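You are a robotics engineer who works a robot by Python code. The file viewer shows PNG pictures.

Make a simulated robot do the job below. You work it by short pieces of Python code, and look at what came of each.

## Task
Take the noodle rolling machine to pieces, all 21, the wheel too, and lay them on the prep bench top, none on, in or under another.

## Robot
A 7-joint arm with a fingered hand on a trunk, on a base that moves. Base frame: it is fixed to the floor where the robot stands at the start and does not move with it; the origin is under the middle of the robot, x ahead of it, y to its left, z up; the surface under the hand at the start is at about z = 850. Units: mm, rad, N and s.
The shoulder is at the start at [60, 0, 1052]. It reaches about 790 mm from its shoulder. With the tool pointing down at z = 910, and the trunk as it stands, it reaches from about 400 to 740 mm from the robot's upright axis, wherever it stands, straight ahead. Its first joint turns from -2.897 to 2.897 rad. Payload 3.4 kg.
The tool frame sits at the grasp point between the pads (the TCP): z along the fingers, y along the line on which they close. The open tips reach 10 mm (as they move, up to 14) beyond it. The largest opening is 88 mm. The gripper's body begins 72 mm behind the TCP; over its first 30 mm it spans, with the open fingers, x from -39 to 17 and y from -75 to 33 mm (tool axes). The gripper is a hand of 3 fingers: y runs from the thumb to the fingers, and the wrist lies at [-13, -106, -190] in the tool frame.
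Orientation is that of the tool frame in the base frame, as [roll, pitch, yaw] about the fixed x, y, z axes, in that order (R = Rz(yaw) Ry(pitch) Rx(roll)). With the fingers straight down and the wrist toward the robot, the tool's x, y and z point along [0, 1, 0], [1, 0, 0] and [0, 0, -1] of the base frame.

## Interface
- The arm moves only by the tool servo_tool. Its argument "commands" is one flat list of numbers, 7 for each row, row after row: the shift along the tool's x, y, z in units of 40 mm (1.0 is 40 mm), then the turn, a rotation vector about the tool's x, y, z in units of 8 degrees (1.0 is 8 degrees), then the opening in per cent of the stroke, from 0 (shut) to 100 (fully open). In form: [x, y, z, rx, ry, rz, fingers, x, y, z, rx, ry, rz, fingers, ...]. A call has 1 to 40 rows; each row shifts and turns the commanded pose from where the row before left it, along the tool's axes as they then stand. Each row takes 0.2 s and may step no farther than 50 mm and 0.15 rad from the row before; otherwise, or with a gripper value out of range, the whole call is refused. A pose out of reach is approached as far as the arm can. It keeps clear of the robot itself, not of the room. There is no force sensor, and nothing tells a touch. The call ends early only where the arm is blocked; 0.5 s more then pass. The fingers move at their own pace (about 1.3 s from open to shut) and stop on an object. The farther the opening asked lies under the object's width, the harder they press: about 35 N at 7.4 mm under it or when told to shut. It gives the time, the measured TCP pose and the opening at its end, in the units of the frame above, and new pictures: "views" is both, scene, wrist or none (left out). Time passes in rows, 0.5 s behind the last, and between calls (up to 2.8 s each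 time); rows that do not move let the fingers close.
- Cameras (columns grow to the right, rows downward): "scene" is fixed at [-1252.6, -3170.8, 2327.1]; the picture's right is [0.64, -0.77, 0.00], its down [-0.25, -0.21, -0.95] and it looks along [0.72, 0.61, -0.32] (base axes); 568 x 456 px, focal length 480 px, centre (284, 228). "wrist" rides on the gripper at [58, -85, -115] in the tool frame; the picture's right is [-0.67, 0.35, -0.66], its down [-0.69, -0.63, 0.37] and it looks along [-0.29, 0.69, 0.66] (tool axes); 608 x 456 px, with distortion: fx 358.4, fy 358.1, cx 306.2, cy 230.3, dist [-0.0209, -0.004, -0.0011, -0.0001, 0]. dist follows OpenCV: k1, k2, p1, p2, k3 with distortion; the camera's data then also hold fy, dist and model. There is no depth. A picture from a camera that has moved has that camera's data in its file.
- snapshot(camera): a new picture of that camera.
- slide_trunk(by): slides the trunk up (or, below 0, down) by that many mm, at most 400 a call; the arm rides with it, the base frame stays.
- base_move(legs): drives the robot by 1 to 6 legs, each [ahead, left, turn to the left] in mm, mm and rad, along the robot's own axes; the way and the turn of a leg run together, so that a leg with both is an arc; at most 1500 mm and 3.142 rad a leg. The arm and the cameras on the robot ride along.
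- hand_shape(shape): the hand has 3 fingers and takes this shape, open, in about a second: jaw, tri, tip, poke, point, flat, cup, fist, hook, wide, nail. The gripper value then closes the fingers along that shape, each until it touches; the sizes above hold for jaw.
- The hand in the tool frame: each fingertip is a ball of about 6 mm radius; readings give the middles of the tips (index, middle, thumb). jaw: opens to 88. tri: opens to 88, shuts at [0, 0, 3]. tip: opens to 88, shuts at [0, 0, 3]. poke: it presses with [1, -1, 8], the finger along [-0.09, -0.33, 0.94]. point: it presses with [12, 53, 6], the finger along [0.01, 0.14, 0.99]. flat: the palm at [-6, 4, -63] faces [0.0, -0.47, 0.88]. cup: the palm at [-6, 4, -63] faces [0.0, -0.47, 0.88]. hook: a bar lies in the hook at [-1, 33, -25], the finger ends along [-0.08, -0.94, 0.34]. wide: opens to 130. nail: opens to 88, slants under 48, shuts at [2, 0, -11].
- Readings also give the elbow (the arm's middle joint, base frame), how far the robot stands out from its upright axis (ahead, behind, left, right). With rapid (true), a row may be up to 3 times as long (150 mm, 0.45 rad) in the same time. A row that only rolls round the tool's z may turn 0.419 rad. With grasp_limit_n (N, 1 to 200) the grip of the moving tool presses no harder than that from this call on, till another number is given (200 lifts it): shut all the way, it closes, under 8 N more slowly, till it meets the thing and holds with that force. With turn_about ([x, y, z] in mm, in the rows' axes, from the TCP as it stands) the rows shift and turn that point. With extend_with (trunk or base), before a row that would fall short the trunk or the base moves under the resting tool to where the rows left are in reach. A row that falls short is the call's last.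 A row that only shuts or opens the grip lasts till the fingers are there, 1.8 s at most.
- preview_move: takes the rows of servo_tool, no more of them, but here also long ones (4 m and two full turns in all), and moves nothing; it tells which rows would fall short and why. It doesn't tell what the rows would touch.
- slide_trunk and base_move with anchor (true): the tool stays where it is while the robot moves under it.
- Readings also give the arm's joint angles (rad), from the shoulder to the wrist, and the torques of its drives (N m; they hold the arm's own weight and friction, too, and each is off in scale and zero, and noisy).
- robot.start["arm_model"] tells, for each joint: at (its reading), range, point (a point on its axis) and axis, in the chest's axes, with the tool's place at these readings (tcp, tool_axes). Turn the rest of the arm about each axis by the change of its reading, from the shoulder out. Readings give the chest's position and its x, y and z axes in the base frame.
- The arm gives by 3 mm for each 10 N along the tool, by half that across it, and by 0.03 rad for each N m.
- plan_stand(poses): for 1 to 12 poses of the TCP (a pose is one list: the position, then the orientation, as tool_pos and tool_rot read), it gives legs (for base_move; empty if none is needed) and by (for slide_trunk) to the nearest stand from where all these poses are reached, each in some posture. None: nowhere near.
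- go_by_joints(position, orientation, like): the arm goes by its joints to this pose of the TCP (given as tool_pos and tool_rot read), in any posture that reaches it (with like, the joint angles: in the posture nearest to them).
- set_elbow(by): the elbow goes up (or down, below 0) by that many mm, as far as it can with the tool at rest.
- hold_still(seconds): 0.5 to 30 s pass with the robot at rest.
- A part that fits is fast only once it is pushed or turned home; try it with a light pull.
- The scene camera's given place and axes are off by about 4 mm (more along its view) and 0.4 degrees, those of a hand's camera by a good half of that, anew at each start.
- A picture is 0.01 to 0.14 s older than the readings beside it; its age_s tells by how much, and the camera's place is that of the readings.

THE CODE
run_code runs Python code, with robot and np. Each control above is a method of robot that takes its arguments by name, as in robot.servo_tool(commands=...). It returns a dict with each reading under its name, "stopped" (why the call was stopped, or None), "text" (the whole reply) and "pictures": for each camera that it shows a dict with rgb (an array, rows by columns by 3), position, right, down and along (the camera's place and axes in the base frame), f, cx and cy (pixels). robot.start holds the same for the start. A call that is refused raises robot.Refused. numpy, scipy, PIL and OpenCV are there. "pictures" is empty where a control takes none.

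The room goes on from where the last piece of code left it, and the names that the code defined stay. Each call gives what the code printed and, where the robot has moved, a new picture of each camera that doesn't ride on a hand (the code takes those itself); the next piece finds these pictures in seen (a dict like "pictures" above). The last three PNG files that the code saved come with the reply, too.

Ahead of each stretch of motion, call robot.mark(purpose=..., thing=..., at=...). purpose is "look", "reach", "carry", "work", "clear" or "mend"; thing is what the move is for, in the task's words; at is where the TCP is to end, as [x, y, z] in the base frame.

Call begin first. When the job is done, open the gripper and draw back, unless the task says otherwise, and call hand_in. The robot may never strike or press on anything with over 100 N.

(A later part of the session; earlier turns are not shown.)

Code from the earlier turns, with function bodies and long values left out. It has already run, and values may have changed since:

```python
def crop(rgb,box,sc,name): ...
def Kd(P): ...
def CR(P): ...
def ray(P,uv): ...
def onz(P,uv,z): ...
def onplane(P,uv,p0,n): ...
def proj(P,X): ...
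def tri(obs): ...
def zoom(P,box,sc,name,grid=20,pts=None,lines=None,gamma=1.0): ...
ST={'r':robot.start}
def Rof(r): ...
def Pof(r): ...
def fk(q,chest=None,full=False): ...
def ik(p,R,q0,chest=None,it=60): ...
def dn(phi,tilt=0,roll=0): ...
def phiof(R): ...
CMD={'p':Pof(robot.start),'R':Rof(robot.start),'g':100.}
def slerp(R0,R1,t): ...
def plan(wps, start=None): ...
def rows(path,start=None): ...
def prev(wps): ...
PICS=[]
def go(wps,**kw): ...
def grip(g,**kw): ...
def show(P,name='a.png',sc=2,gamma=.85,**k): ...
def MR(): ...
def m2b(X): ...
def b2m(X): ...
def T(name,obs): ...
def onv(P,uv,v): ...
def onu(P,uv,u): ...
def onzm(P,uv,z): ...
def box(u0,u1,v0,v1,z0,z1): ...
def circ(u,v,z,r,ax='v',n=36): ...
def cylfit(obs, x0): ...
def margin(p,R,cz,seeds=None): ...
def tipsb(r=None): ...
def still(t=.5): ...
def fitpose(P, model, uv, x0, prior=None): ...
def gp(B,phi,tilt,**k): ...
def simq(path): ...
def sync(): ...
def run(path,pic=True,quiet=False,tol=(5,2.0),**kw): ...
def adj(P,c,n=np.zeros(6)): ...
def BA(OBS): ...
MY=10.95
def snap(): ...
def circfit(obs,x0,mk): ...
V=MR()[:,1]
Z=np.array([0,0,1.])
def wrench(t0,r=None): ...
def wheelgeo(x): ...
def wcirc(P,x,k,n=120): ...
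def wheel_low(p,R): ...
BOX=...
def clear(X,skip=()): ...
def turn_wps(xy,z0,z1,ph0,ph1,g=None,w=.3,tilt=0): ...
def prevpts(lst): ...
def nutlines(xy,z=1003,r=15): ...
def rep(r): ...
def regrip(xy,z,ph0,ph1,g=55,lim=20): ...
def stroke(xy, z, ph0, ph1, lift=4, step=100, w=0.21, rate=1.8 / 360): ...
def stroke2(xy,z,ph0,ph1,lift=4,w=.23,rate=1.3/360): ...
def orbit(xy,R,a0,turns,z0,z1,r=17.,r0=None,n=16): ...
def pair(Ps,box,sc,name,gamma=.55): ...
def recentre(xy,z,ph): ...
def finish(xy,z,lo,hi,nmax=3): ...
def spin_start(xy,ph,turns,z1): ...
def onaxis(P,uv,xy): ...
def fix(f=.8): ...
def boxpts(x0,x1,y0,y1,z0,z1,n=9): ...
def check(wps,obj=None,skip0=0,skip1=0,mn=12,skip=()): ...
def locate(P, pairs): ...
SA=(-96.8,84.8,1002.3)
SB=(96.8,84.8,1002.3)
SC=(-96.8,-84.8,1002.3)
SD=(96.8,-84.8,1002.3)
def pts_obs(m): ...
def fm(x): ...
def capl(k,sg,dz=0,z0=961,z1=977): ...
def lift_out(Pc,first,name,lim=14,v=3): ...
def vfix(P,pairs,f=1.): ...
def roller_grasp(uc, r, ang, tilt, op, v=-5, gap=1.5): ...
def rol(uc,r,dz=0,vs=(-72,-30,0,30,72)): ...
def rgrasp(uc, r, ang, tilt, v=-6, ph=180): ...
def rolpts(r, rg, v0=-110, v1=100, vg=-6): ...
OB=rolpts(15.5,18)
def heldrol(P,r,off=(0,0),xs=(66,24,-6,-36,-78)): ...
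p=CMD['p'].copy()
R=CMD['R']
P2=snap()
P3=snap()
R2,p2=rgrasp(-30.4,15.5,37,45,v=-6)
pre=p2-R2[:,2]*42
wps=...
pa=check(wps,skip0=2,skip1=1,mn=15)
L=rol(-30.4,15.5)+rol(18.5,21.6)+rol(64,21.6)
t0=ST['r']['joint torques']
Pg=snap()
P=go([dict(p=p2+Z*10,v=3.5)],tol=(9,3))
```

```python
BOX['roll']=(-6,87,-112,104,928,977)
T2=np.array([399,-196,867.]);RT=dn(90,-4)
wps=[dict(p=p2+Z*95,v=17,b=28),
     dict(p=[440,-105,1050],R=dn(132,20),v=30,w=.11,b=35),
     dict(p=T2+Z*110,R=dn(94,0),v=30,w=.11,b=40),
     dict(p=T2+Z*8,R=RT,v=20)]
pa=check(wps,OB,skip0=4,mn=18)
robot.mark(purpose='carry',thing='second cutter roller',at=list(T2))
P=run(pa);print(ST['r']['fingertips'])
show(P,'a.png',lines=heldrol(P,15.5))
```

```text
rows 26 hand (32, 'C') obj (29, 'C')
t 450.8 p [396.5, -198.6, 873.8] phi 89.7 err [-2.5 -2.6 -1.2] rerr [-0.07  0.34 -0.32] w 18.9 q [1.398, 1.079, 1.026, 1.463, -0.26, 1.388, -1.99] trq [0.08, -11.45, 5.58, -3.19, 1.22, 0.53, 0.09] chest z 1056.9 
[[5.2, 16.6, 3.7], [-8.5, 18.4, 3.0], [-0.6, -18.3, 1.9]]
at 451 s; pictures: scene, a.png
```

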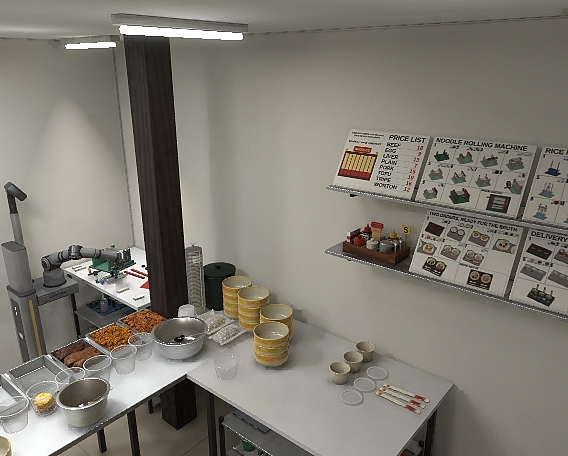

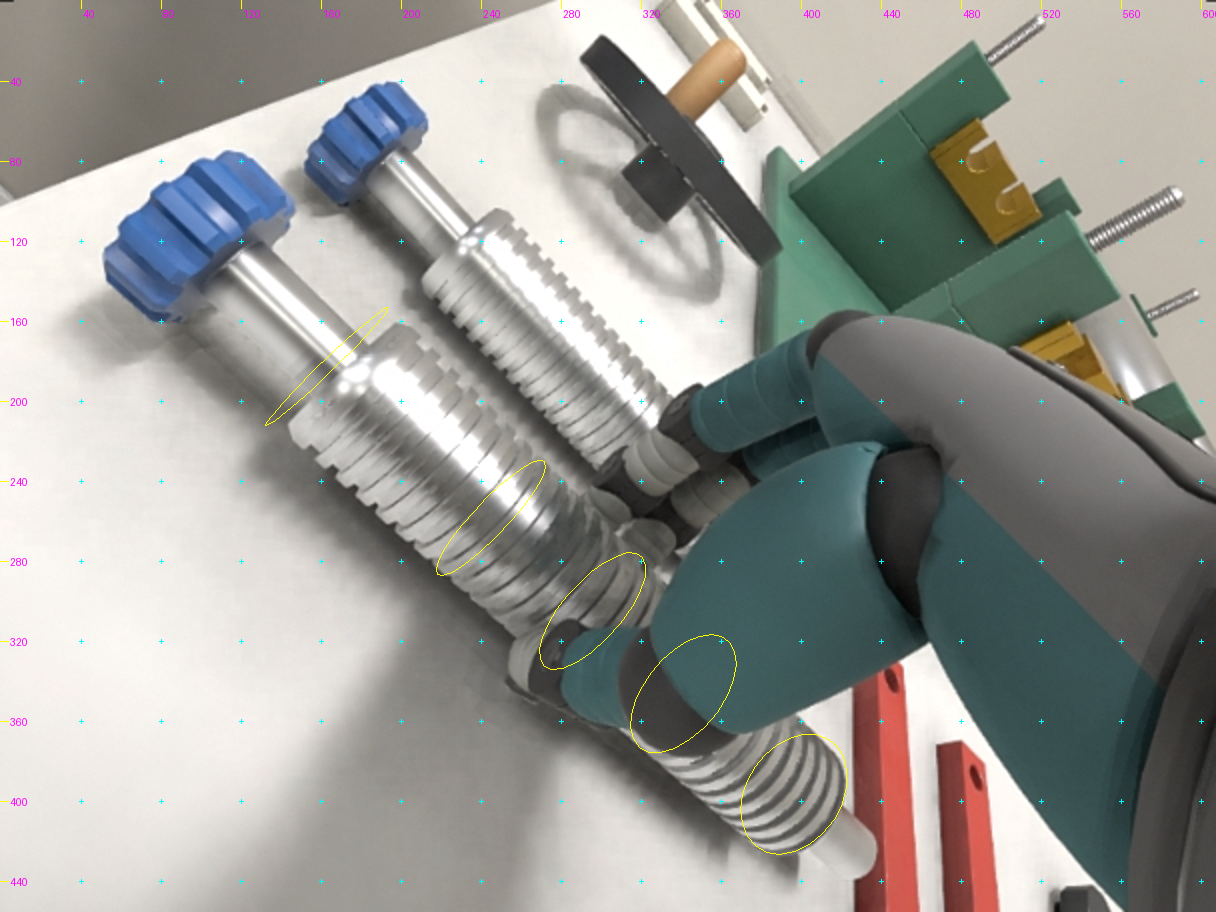

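```python
t0=ST['r']['joint torques']
go([dict(p=T2+np.array([0,2,-.5]),v=3)],pic=False);print(wrench(t0))
robot.mark(purpose='clear',thing='second cutter roller',at=list(CMD['p']))
p=CMD['p'].copy();R=CMD['R']
P=run([(p,R,22),(p,R,30),(p,R,38),(p,R,45),(p,R,48)]);print(wrench(t0))
show(P,'a.png',lines=heldrol(P,15.5))
```

```text
t 451.9 p [396.3, -196.9, 867.1] phi 89.6 err [-2.7 -2.9  0.6] rerr [-0.13  0.17 -0.43] w 18.9 q [1.395, 1.089, 1.018, 1.47, -0.265, 1.37, -1.993] trq [0.28, -10.23, 4.3, -1.95, 0.77, 0.6, 0.03] chest z 1057.0 
[-1.47  0.78 -4.38]
t 454.4 p [396.5, -195.7, 865.0] phi 89.7 err [-2.5 -1.7 -1.5] rerr [-0.24  0.17 -0.32] w 40.6 q [1.396, 1.089, 1.016, 1.477, -0.265, 1.365, -1.993] trq [0.28, -9.93, 3.88, -2.18, 0.51, 0.14, 0.06] chest z 1056.9 
[-0.16 -0.05 -6.58]
at 454 s; pictures: scene, a.png
```

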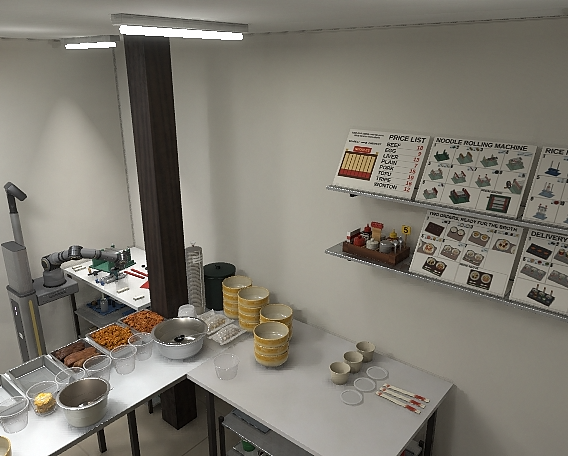

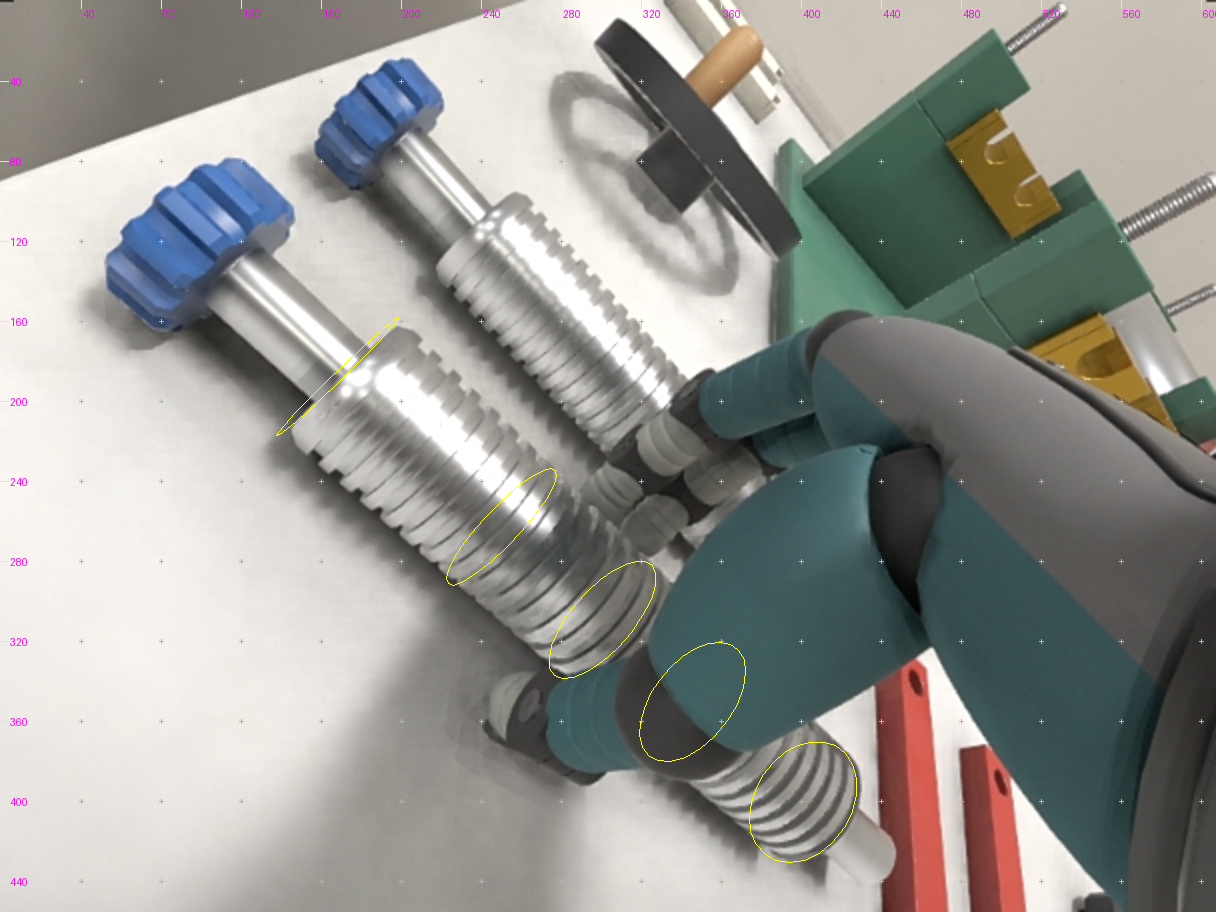

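```python
P3=snap();show(P3,'b.png',sc=1)
R3,p3=rgrasp(18.5,21.6,42,51,v=-7);print(b2m(p3))
pre=p3-R3[:,2]*48
wps=[dict(p=CMD['p']+Z*100,R=dn(92,0),v=26,b=35,g=48),
     dict(p=[440,-100,1035],R=dn(130,22),b=35,g=61),
     dict(p=pre-R3[:,2]*38+Z*10,R=dn(MY+172,48),b=25),
     dict(p=pre,R=R3,g=61,v=22)]
pa=check(wps,skip0=2,skip1=1,mn=15)
print(prevpts([(pre,R3),(p3,R3),(p3+Z*95,R3)]))
robot.mark(purpose='reach',thing='front smooth roller',at=list(p3))
P=run(pa)
L=rol(18.5,21.6)+rol(64,21.6)
KP=[SA,SB,SC,SD]
show(P,'a.png',lines=L,pts=np.array([m2b(k) for k in KP]));print(proj(P,np.array([m2b(k) for k in KP])))
```

```text
[ 19.91  -7.   951.86]
rows 20 hand (13, 'C') obj (999, '')
Traceback (most recent call last):
  File "code124", line 9, in <module>
    pa=check(wps,skip0=2,skip1=1,mn=15)
  File "code77", line 7, in check
    print('rows',len(pa),'hand',ch,'obj',co);assert ch[0]>=mn and co[0]>=mn;return pa
                                                    ^^^^^^^^^^^^^^^^^^^^^^^
AssertionError
at 454 s; pictures: scene, b.png
```

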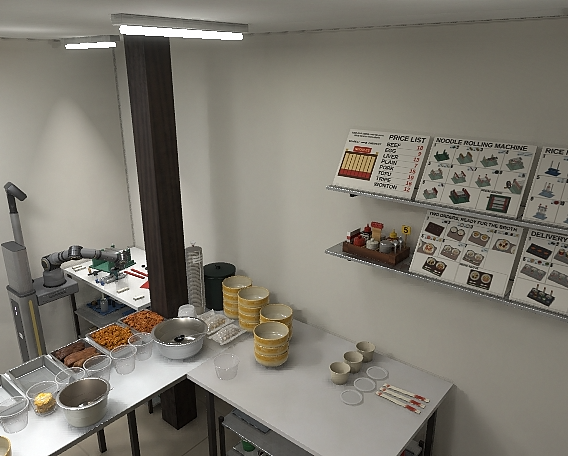

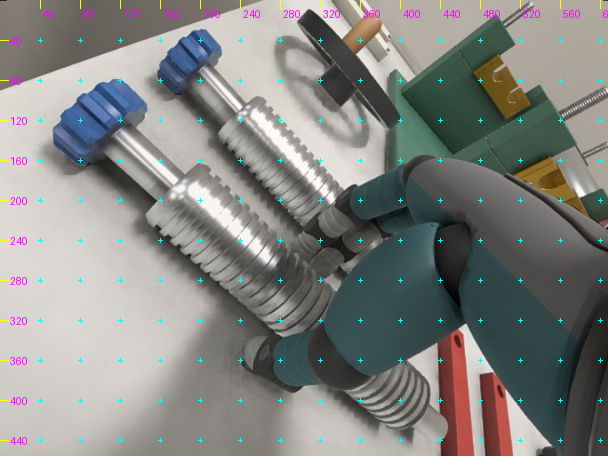

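```python
wps=[dict(p=CMD['p']+Z*105,R=dn(92,0),v=26,b=35,g=48),
     dict(p=[450,-95,1052],R=dn(132,22),b=35,g=61),
     dict(p=pre-R3[:,2]*32+Z*32,R=dn(MY+168,46),b=25),
     dict(p=pre,R=R3,g=61,v=22)]
pa=check(wps,skip0=2,skip1=1,mn=18)
print(prevpts([(pre,R3),(p3,R3),(p3+Z*95,R3)]))
robot.mark(purpose='reach',thing='front smooth roller',at=list(p3))
P=run(pa)
L=rol(18.5,21.6)+rol(64,21.6)
KP=[SA,SB,SC,SD]
show(P,'a.png',lines=L,pts=np.array([m2b(k) for k in KP]));print(proj(P,np.array([m2b(k) for k in KP])))
```

```text
rows 20 hand (28, 'C') obj (999, '')
every row is in reach
fingertips at the last pose, as now bent (base frame): [[547.0, 54.0, 1022.0], [544.0, 67.0, 1023.0], [579.0, 66.0, 1066.0]]
t 458.9 p [522.3, 55.1, 981.1] phi -169.4 err [-1.86 -1.82 -0.96] rerr [ 0.02  0.21 -0.3 ] w 53.1 q [0.937, 0.709, 1.403, 1.824, -0.864, 1.059, -2.601] trq [-0.15, -5.86, 3.49, -3.53, -0.01, -0.21, -0.02] chest z 1056.3 
[[577.25 333.46]
 [254.97 600.83]
 [310.82 -17.53]
 [-99.44 409.23]]
at 459 s; pictures: scene, a.png
```

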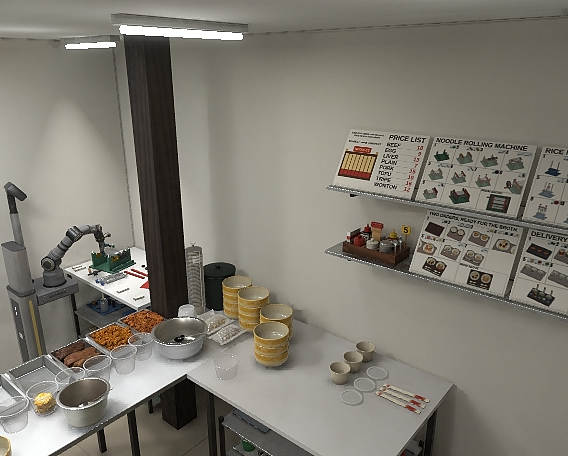

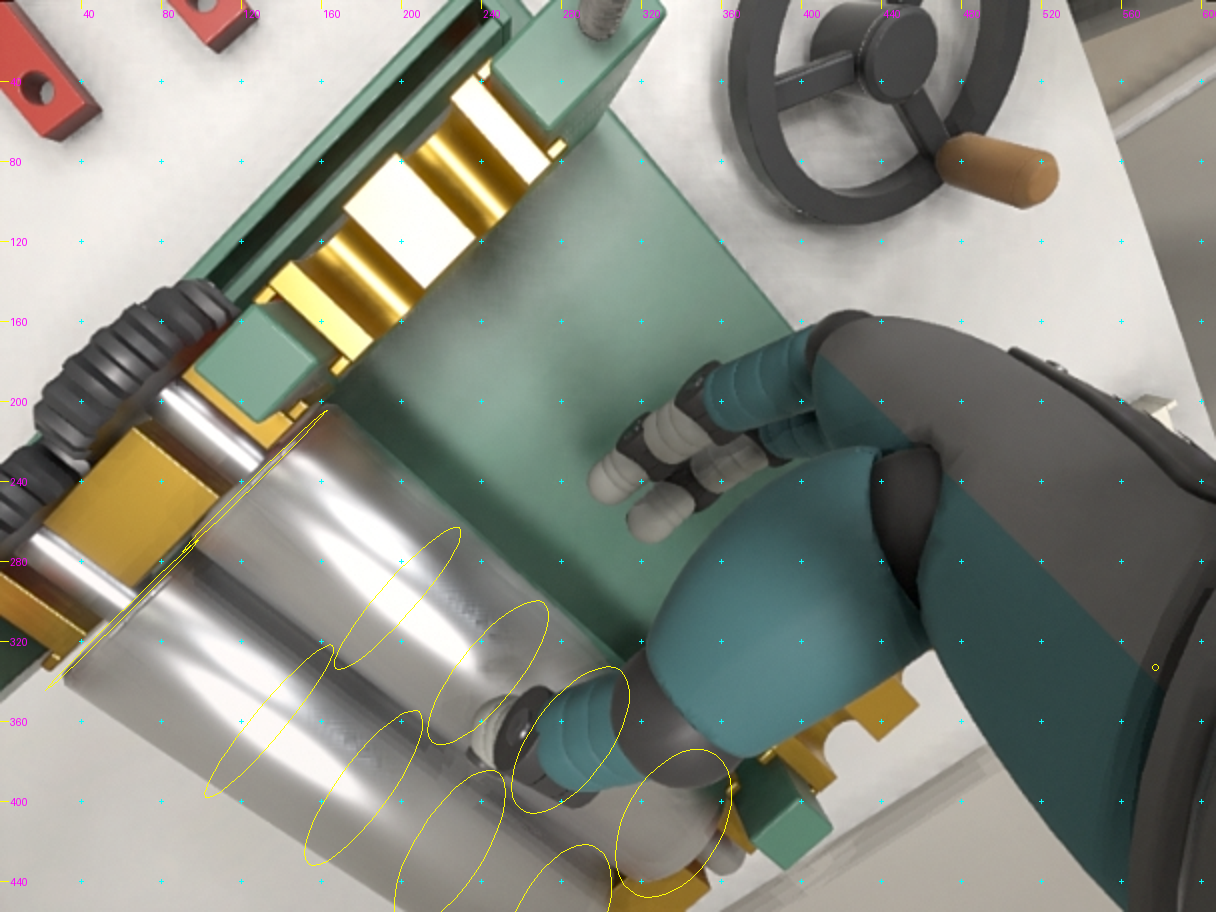

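```python
Pp=[q for q in PICS if np.linalg.norm(q['tp']-np.array([481.2,52,982]))<1][-1]
d0=np.array([.79,1.13,.52])
MP=[b2m(onz(Pp,uv,977-d0[2])+d0) for uv in [(7,258),(46,223),(80,252),(42,283)]];print(np.array(MP))
print(b2m(onz(P,(393,434),977)),b2m(onz(P,(416,413),977)),b2m(onz(P,(368,407),977)))
ML=[np.array([m[0],-m[1],m[2]]) for m in MP]
prs=list(zip(MP,[(98,181),(128,151),(158,179),(129,210)]))+[(ML[0],(393,434)),(ML[1],(416,413)),(ML[3],(368,407))]
d,e=locate(P,prs);print(d,e,P['tp']+d-CMD['p'])
```

```text
[[  1.34 -91.81 977.  ]
 [-18.07 -90.72 977.  ]
 [-17.45 -75.21 977.  ]
 [  1.03 -77.07 977.  ]]
[ -1.14  87.53 977.  ] [-17.46  86.84 977.  ] [ -3.5   63.99 977.  ]
[-0.56  2.53  4.63] [-3.36  1.5   3.6  -2.3   4.63  0.44 -2.56 -1.07 -4.92 -2.22 -1.63 -5.85  3.28 10.  ] [-2.41  0.7   3.67]
at 459 s; pictures: none, as the robot has not moved
```

```python
zoom(P,(340,360,440,456),8,'a.png',grid=10);zoom(P,(80,130,180,230),8,'b.png',grid=10)
MPr=[(1,-92.5,977),(-17.5,-92.5,977),(-17.5,-77,977),(1,-77,977)]
prs=list(zip(MPr,[(98,181),(128,151),(158,179),(129,210)]))+[((1,92.5,977),(393,434)),((-17.5,92.5,977),(416,413))]
d,e=locate(P,prs);print(d,e,P['tp']+d-CMD['p'])
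```

```text
[-0.38  1.36  3.97] [-2.52  2.12  0.61 -2.27  2.99 -0.5  -0.58  1.52 -1.95  0.18  1.29 -1.24] [-2.24 -0.46  3.01]
at 459 s; pictures: a.png, b.png
```

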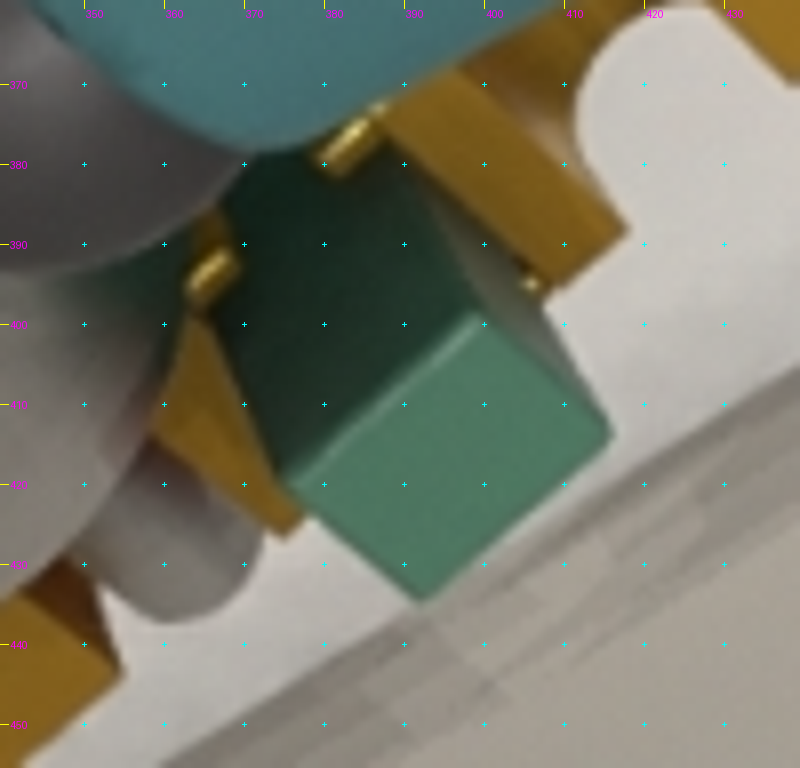

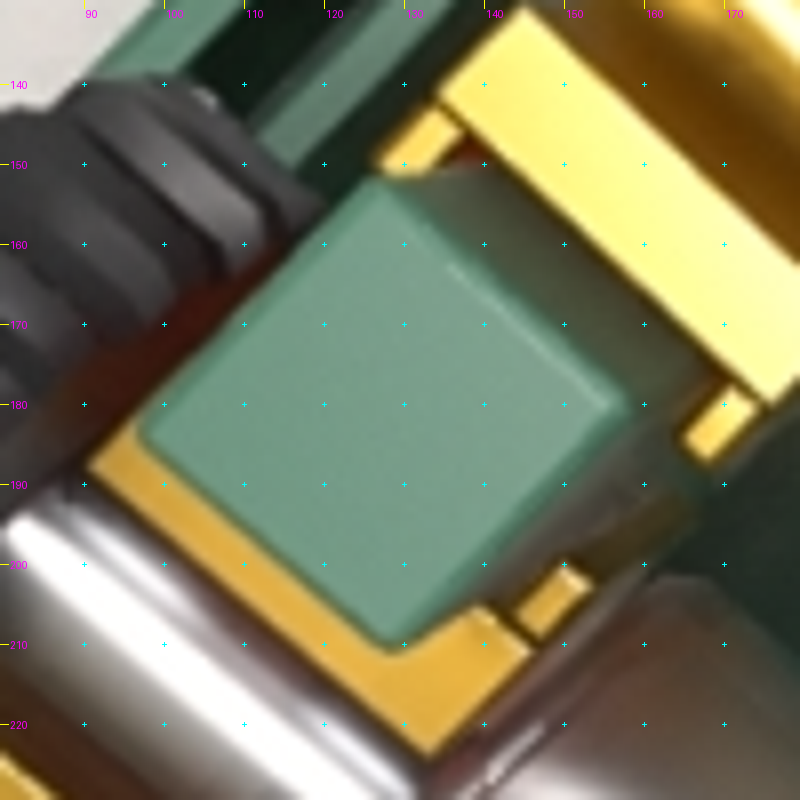

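```python
CMD['p']=CMD['p']+np.array([-1.8,-.4,2.0])
go([dict(p=p3,R=R3,g=61,v=12)],pic=False)
t0=ST['r']['joint torques']
grip(0,grasp_limit_n=36,pic=False,quiet=True);print('w',ST['r']['width'],ST['r']['fingertips'],b2m(tipsb()),wrench(t0)@MR())
Pg=snap();show(Pg,'a.png',lines=heldrol(Pg,21.6))
assert 25<ST['r']['width']<45
robot.mark(purpose='work',thing='front smooth roller: lift it out of its bearings',at=list(p3+Z*10))
P=go([dict(p=p3+Z*11,v=3.5)],tol=(9,3));print(ST['r']['width'],ST['r']['fingertips'],wrench(t0)@MR())
show(P,'b.png',lines=heldrol(P,21.6))
```

```text
t 460.6 p [561.8, 62.7, 948.4] phi -169.5 err [ 1.02 -1.31 -3.46] rerr [ 0.16  0.06 -0.25] w 53.1 q [0.747, 0.826, 1.241, 1.679, -0.948, 1.044, -2.599] trq [0.27, -8.0, 3.67, -3.28, -0.09, -0.2, -0.03] chest z 1056.3 
w 32.9 [[2.5, 23.0, 3.6], [-9.5, 23.7, 3.0], [-0.3, -25.2, 1.9]] [[  8.8  -11.78 927.76]
 [  7.93   0.22 927.62]
 [ 37.84  -9.16 966.28]] [-0.58  1.74  0.89]
t 464.1 p [562.4, 62.4, 958.8] phi -169.4 err [ 1.62 -1.61 -4.06] rerr [ 0.11  0.05 -0.19] w 28.1 q [0.756, 0.81, 1.258, 1.667, -0.927, 1.065, -2.615] trq [0.35, -10.54, 5.95, -5.73, -0.34, -0.55, -0.04] chest z 1055.4 
28.1 [[1.9, 23.2, 4.0], [-9.5, 23.7, 3.0], [0.4, -24.5, 1.4]] [-0.95 -0.09  8.56]
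at 464 s; pictures: scene, a.png, b.png
```

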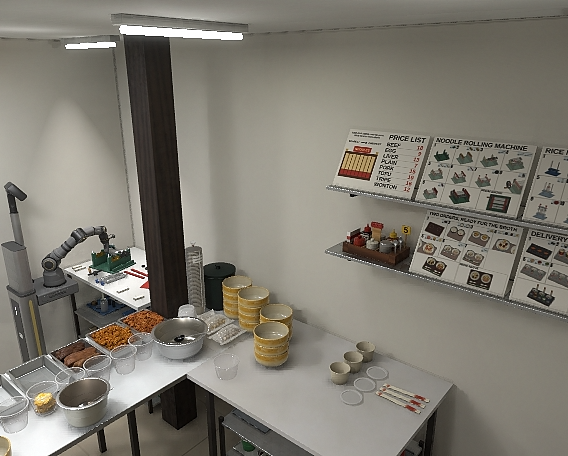

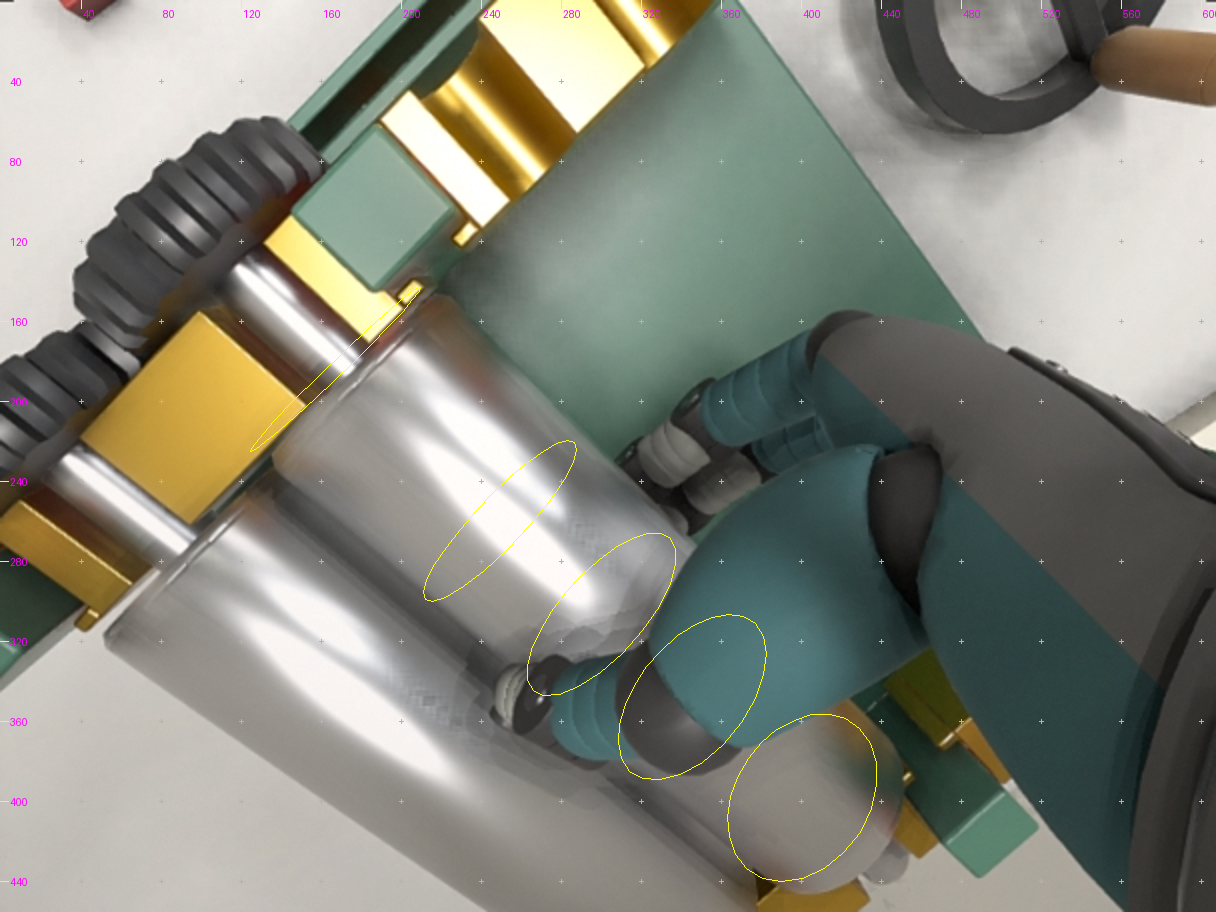

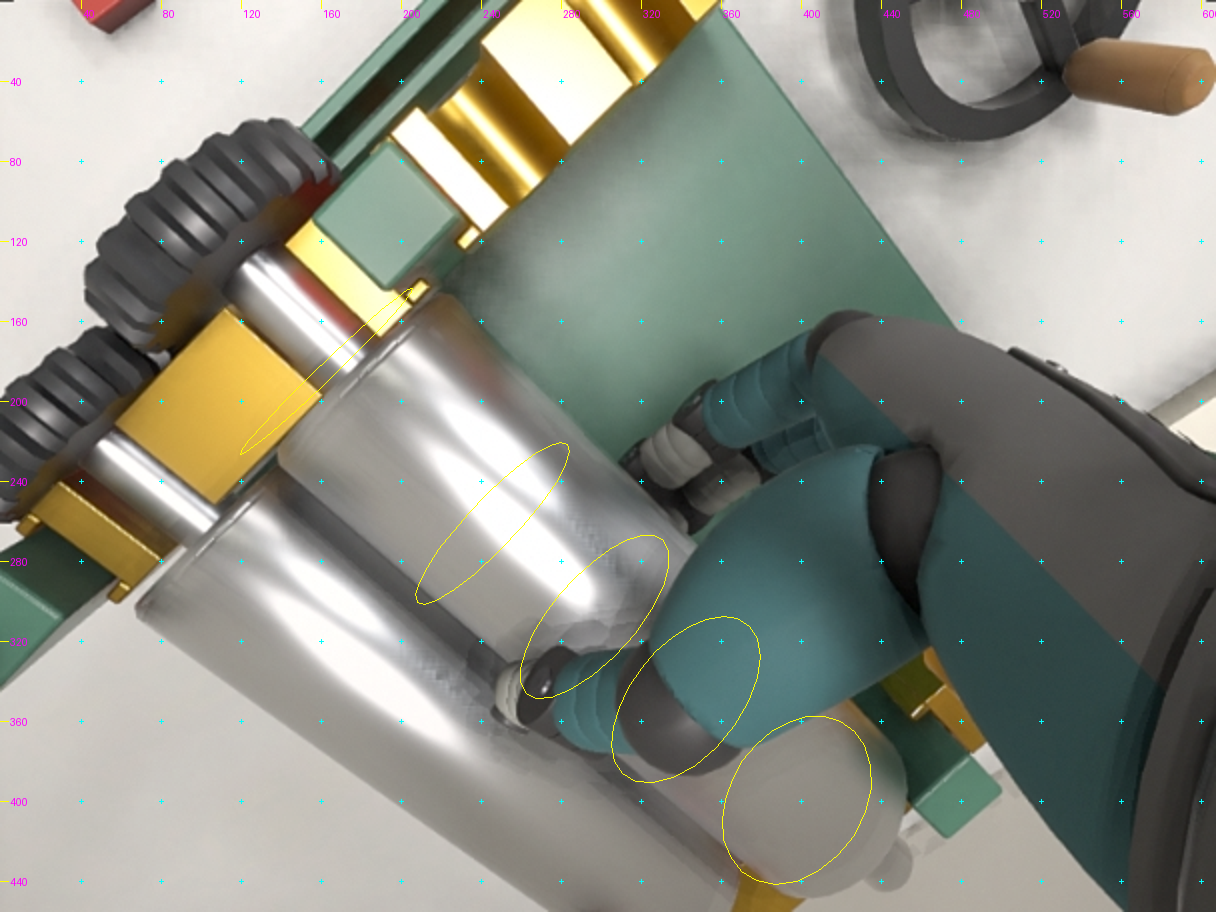

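```python
OB3=rolpts(21.6,24,vg=-8)+np.array([0,0,-4])
T3=np.array([402,-262,869.]);RT=dn(90,-4)
wps=[dict(p=p3+Z*100,v=17,b=28),
     dict(p=[470,-125,1056],R=dn(138,22),v=32,w=.11,b=40),
     dict(p=T3+Z*105,R=dn(95,0),v=32,w=.11,b=45),
     dict(p=T3+Z*9,R=RT,v=20)]
pa=check(wps,OB3,skip0=4,mn=16)
robot.mark(purpose='carry',thing='front smooth roller',at=list(T3))
P=run(pa,tol=(7,2));print(ST['r']['fingertips'])
show(P,'a.png',lines=heldrol(P,21.6,off=(0,-4),xs=(63,24,-6,-36,-81)))
```

```text
rows 26 hand (46, 'C') obj (47, 'C')
t 470.7 p [401.4, -263.0, 876.7] phi 89.8 err [-0.6 -1.  -1.3] rerr [-0.01  0.34 -0.15] w 27.2 q [1.323, 1.197, 0.986, 1.122, -0.311, 1.593, -2.073] trq [-0.35, -13.14, 5.33, -4.07, 1.26, 0.88, 0.0] chest z 1054.9 
[[1.9, 23.2, 4.0], [-11.0, 24.2, 2.8], [-2.3, -24.3, 1.9]]
at 471 s; pictures: scene, a.png
```

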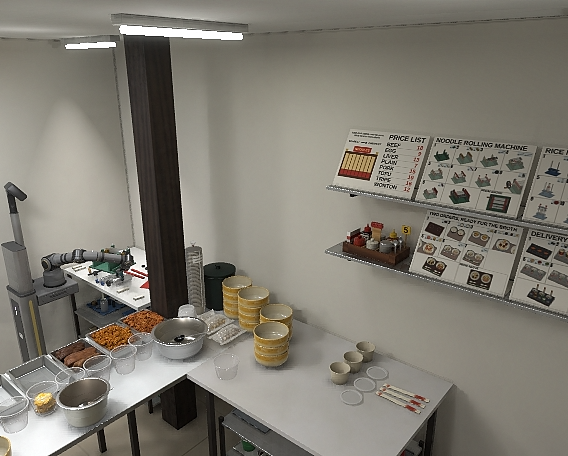

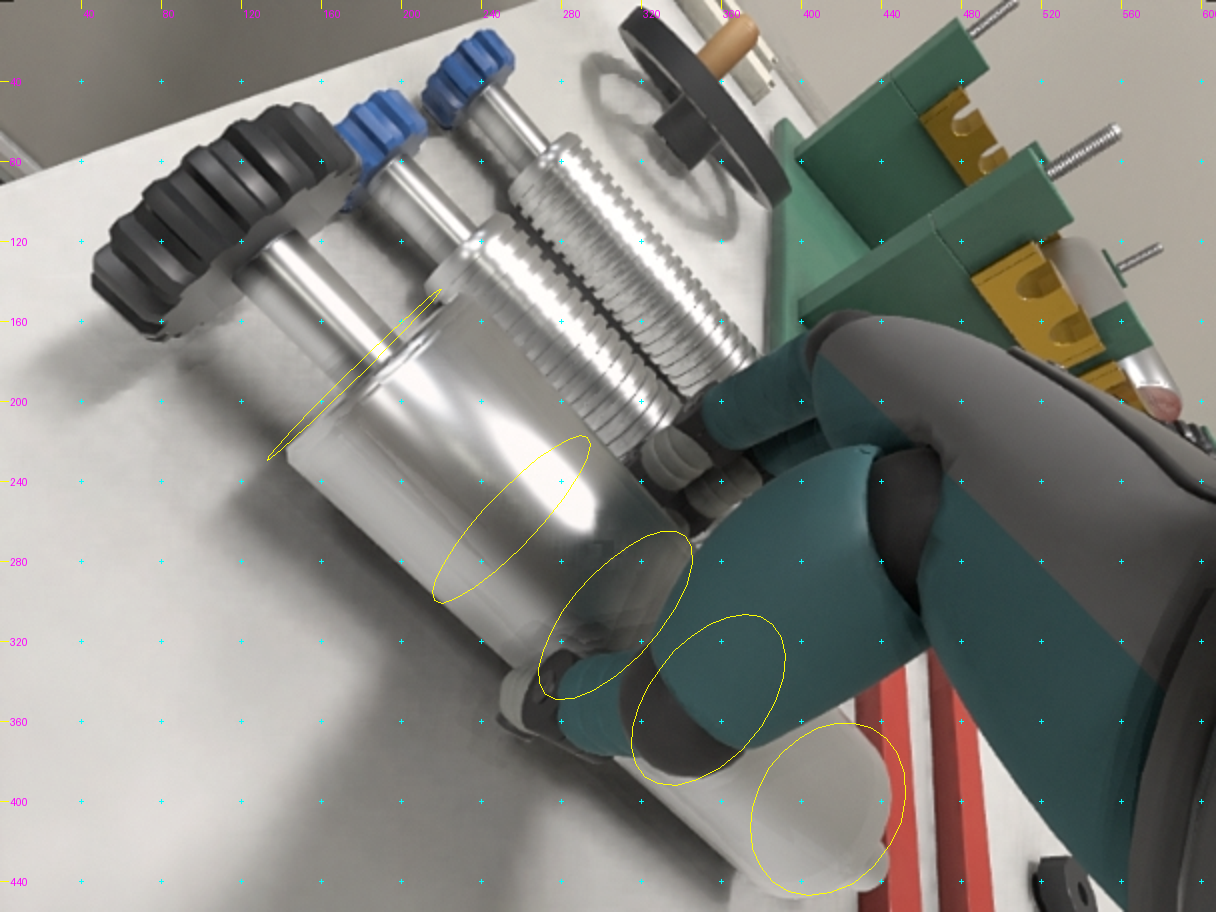

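```python
t0=ST['r']['joint torques']
P=go([dict(p=T3,v=2.5)],tol=(7,2));print(wrench(t0),ST['r']['fingertips'])
show(P,'a.png',lines=heldrol(P,21.6,off=(0,-4),xs=(63,24,-6,-36,-81)))
```

```text
t 471.9 p [400.2, -264.5, 868.8] phi 89.7 err [-1.8 -2.5 -0.2] rerr [-0.18  0.29 -0.32] w 27.3 q [1.321, 1.21, 0.979, 1.121, -0.316, 1.583, -2.084] trq [0.39, -11.64, 3.44, -1.8, 0.56, 0.65, 0.08] chest z 1055.1 
[-1.55  0.43 -6.1 ] [[1.9, 23.2, 4.0], [-11.2, 23.5, 2.7], [-2.1, -24.5, 2.1]]
at 472 s; pictures: scene, a.png
```

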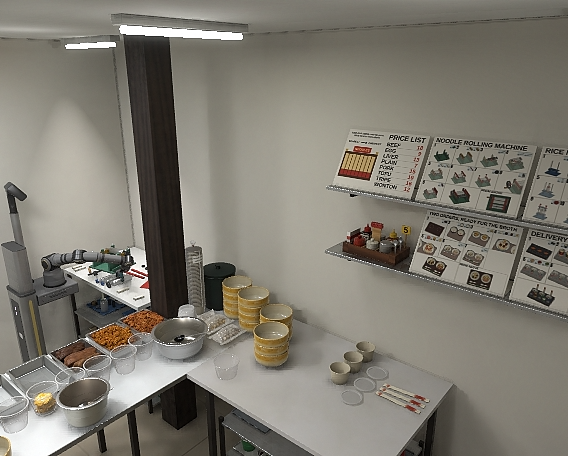

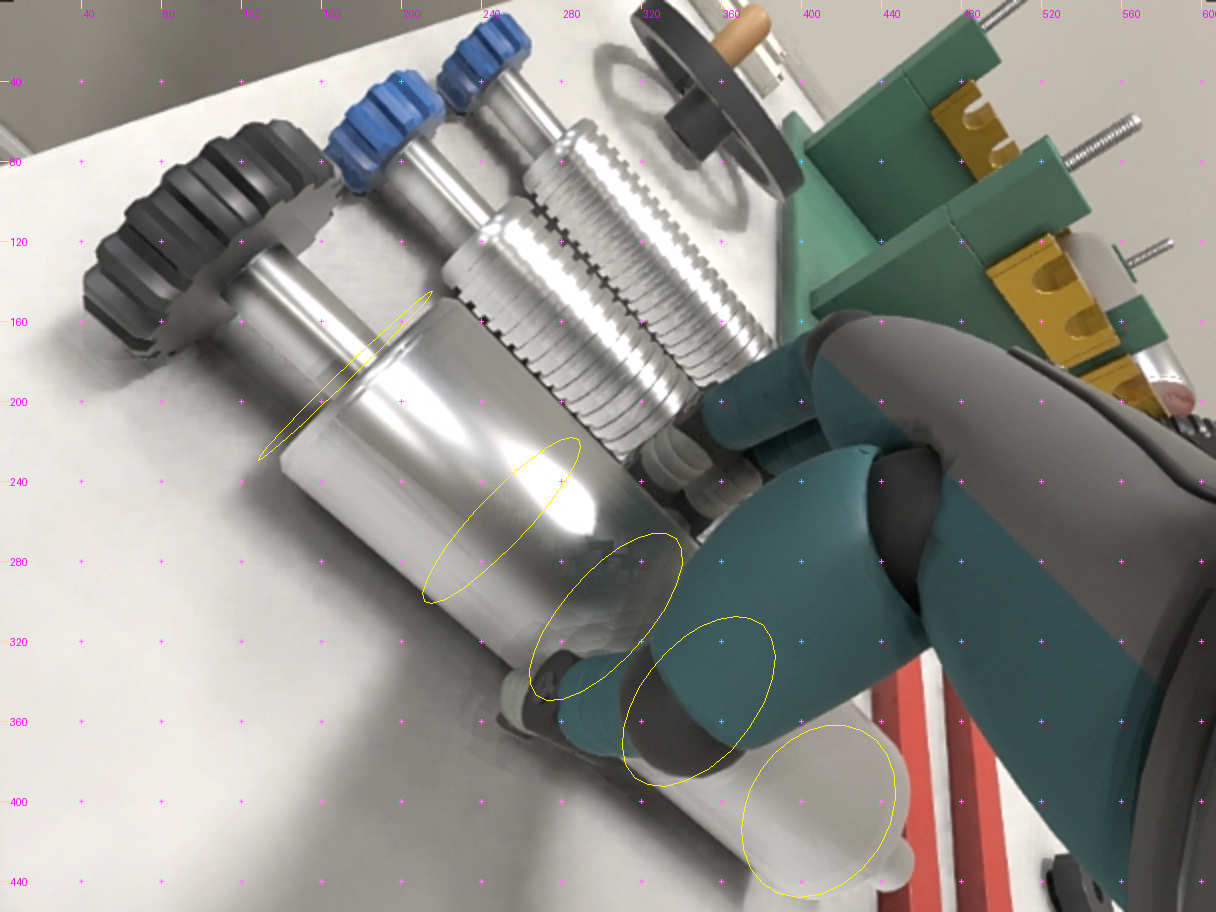

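```python
robot.mark(purpose='clear',thing='front smooth roller',at=list(CMD['p']))
p=CMD['p'].copy()-Z*.5;R=CMD['R']
P=run([(p,R,32),(p,R,40),(p,R,47),(p,R,53),(p,R,58),(p,R,60)],tol=(7,2));print(wrench(t0),ST['r']['fingertips'])
show(P,'a.png',lines=heldrol(P,21.6,off=(0,-4),xs=(63,24,-6,-36,-81)))
```

```text
t 473.9 p [399.5, -263.8, 866.1] phi 89.7 err [-2.5 -1.8 -2.4] rerr [-0.18  0.4  -0.32] w 51.3 q [1.319, 1.215, 0.976, 1.119, -0.318, 1.581, -2.086] trq [0.07, -11.04, 3.48, -2.53, 0.47, 0.26, 0.01] chest z 1055.0 
[-0.01 -0.3  -7.48] [[4.4, 31.4, 3.6], [-8.9, 32.3, 2.9], [0.0, -33.4, 1.9]]
at 474 s; pictures: scene, a.png
```

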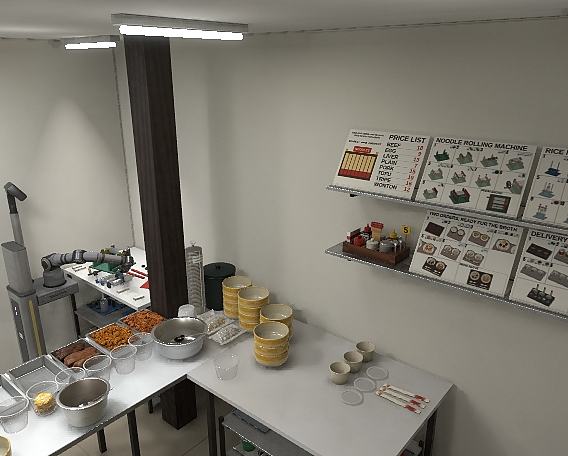

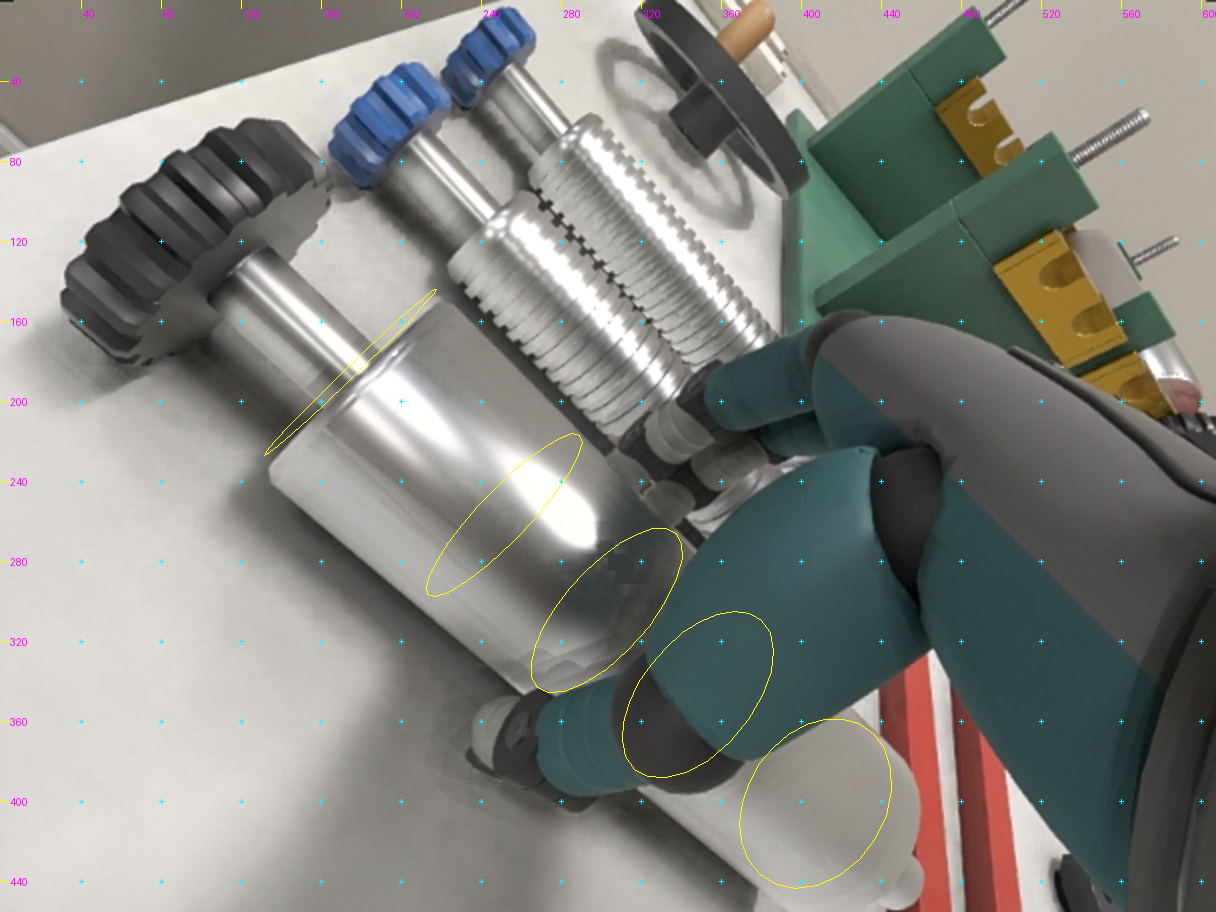

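```python
P2=snap();show(P2,'a.png',lines=heldrol(P2,21.6,off=(-3,-6),xs=(63,24,-6,-36,-81)));print(ST['r']['time_s'])
```

```text
473.9
at 474 s; pictures: a.png
```

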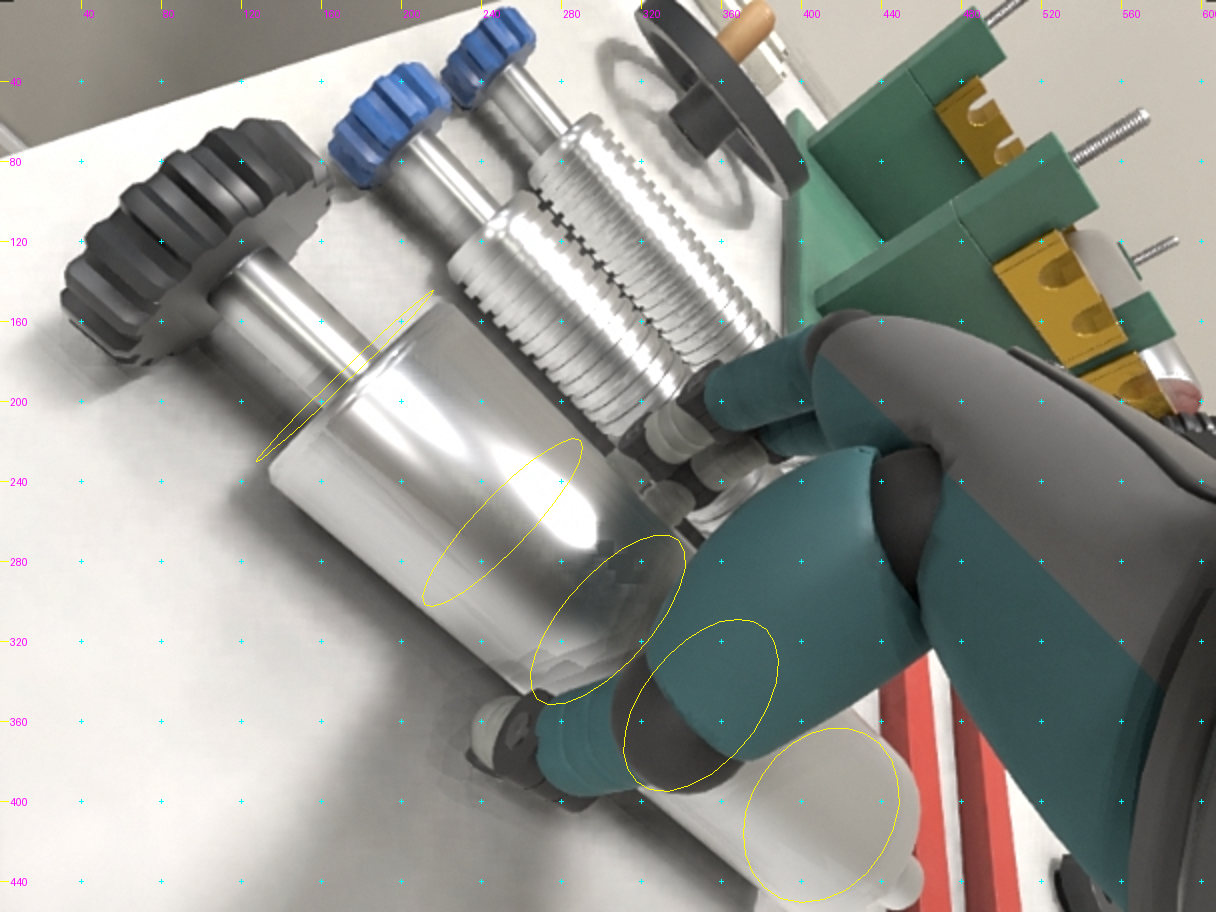

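```python
BOX['roll']=(40,88,-112,104,928,977)
R4=dn(MY,4);p4=m2b([64,-5,953])+R4[:,2]*3.5
pre=p4-R4[:,2]*50
wps=[dict(p=CMD['p']+np.array([0,-2,40]),v=18,b=15,g=61),
     dict(p=CMD['p']+np.array([15,10,125]),R=dn(84,0),v=30,b=40),
     dict(p=[520,-85,1058],R=dn(45,2),b=40,g=63),
     dict(p=pre+Z*45-V*15,R=dn(MY+3,4),b=25),
     dict(p=pre,R=R4,v=22)]
pa=check(wps,skip0=2,skip1=1,mn=18)
print(prevpts([(pre,R4),(p4,R4),(p4+Z*95,R4)]))
robot.mark(purpose='reach',thing='rear smooth (drive) roller',at=list(p4))
P=run(pa)
L=rol(64,21.6)
show(P,'a.png',lines=L,pts=np.array([m2b(k) for k in KP]));print(proj(P,np.array([m2b(k) for k in KP])))
```

```text
rows 17 hand (38, 'roll') obj (999, '')
every row is in reach
fingertips at the last pose, as now bent (base frame): [[634.0, 82.0, 1036.0], [637.0, 68.0, 1036.0], [571.0, 65.0, 1042.0]]
t 478.3 p [607.4, 71.7, 995.8] phi 10.8 err [ 0.53 -3.26 -3.59] rerr [ 0.08  0.18 -0.11] w 56.8 q [0.309, 0.572, 0.564, 1.403, -0.384, 0.684, 0.133] trq [0.02, -9.63, 1.31, -5.36, 0.04, -0.41, 0.0] chest z 1056.5 
[[177635.01 -94588.75]
 [   163.5      85.04]
 [   257.26    738.96]
 [   417.98    343.23]]
at 478 s; pictures: scene, a.png
```

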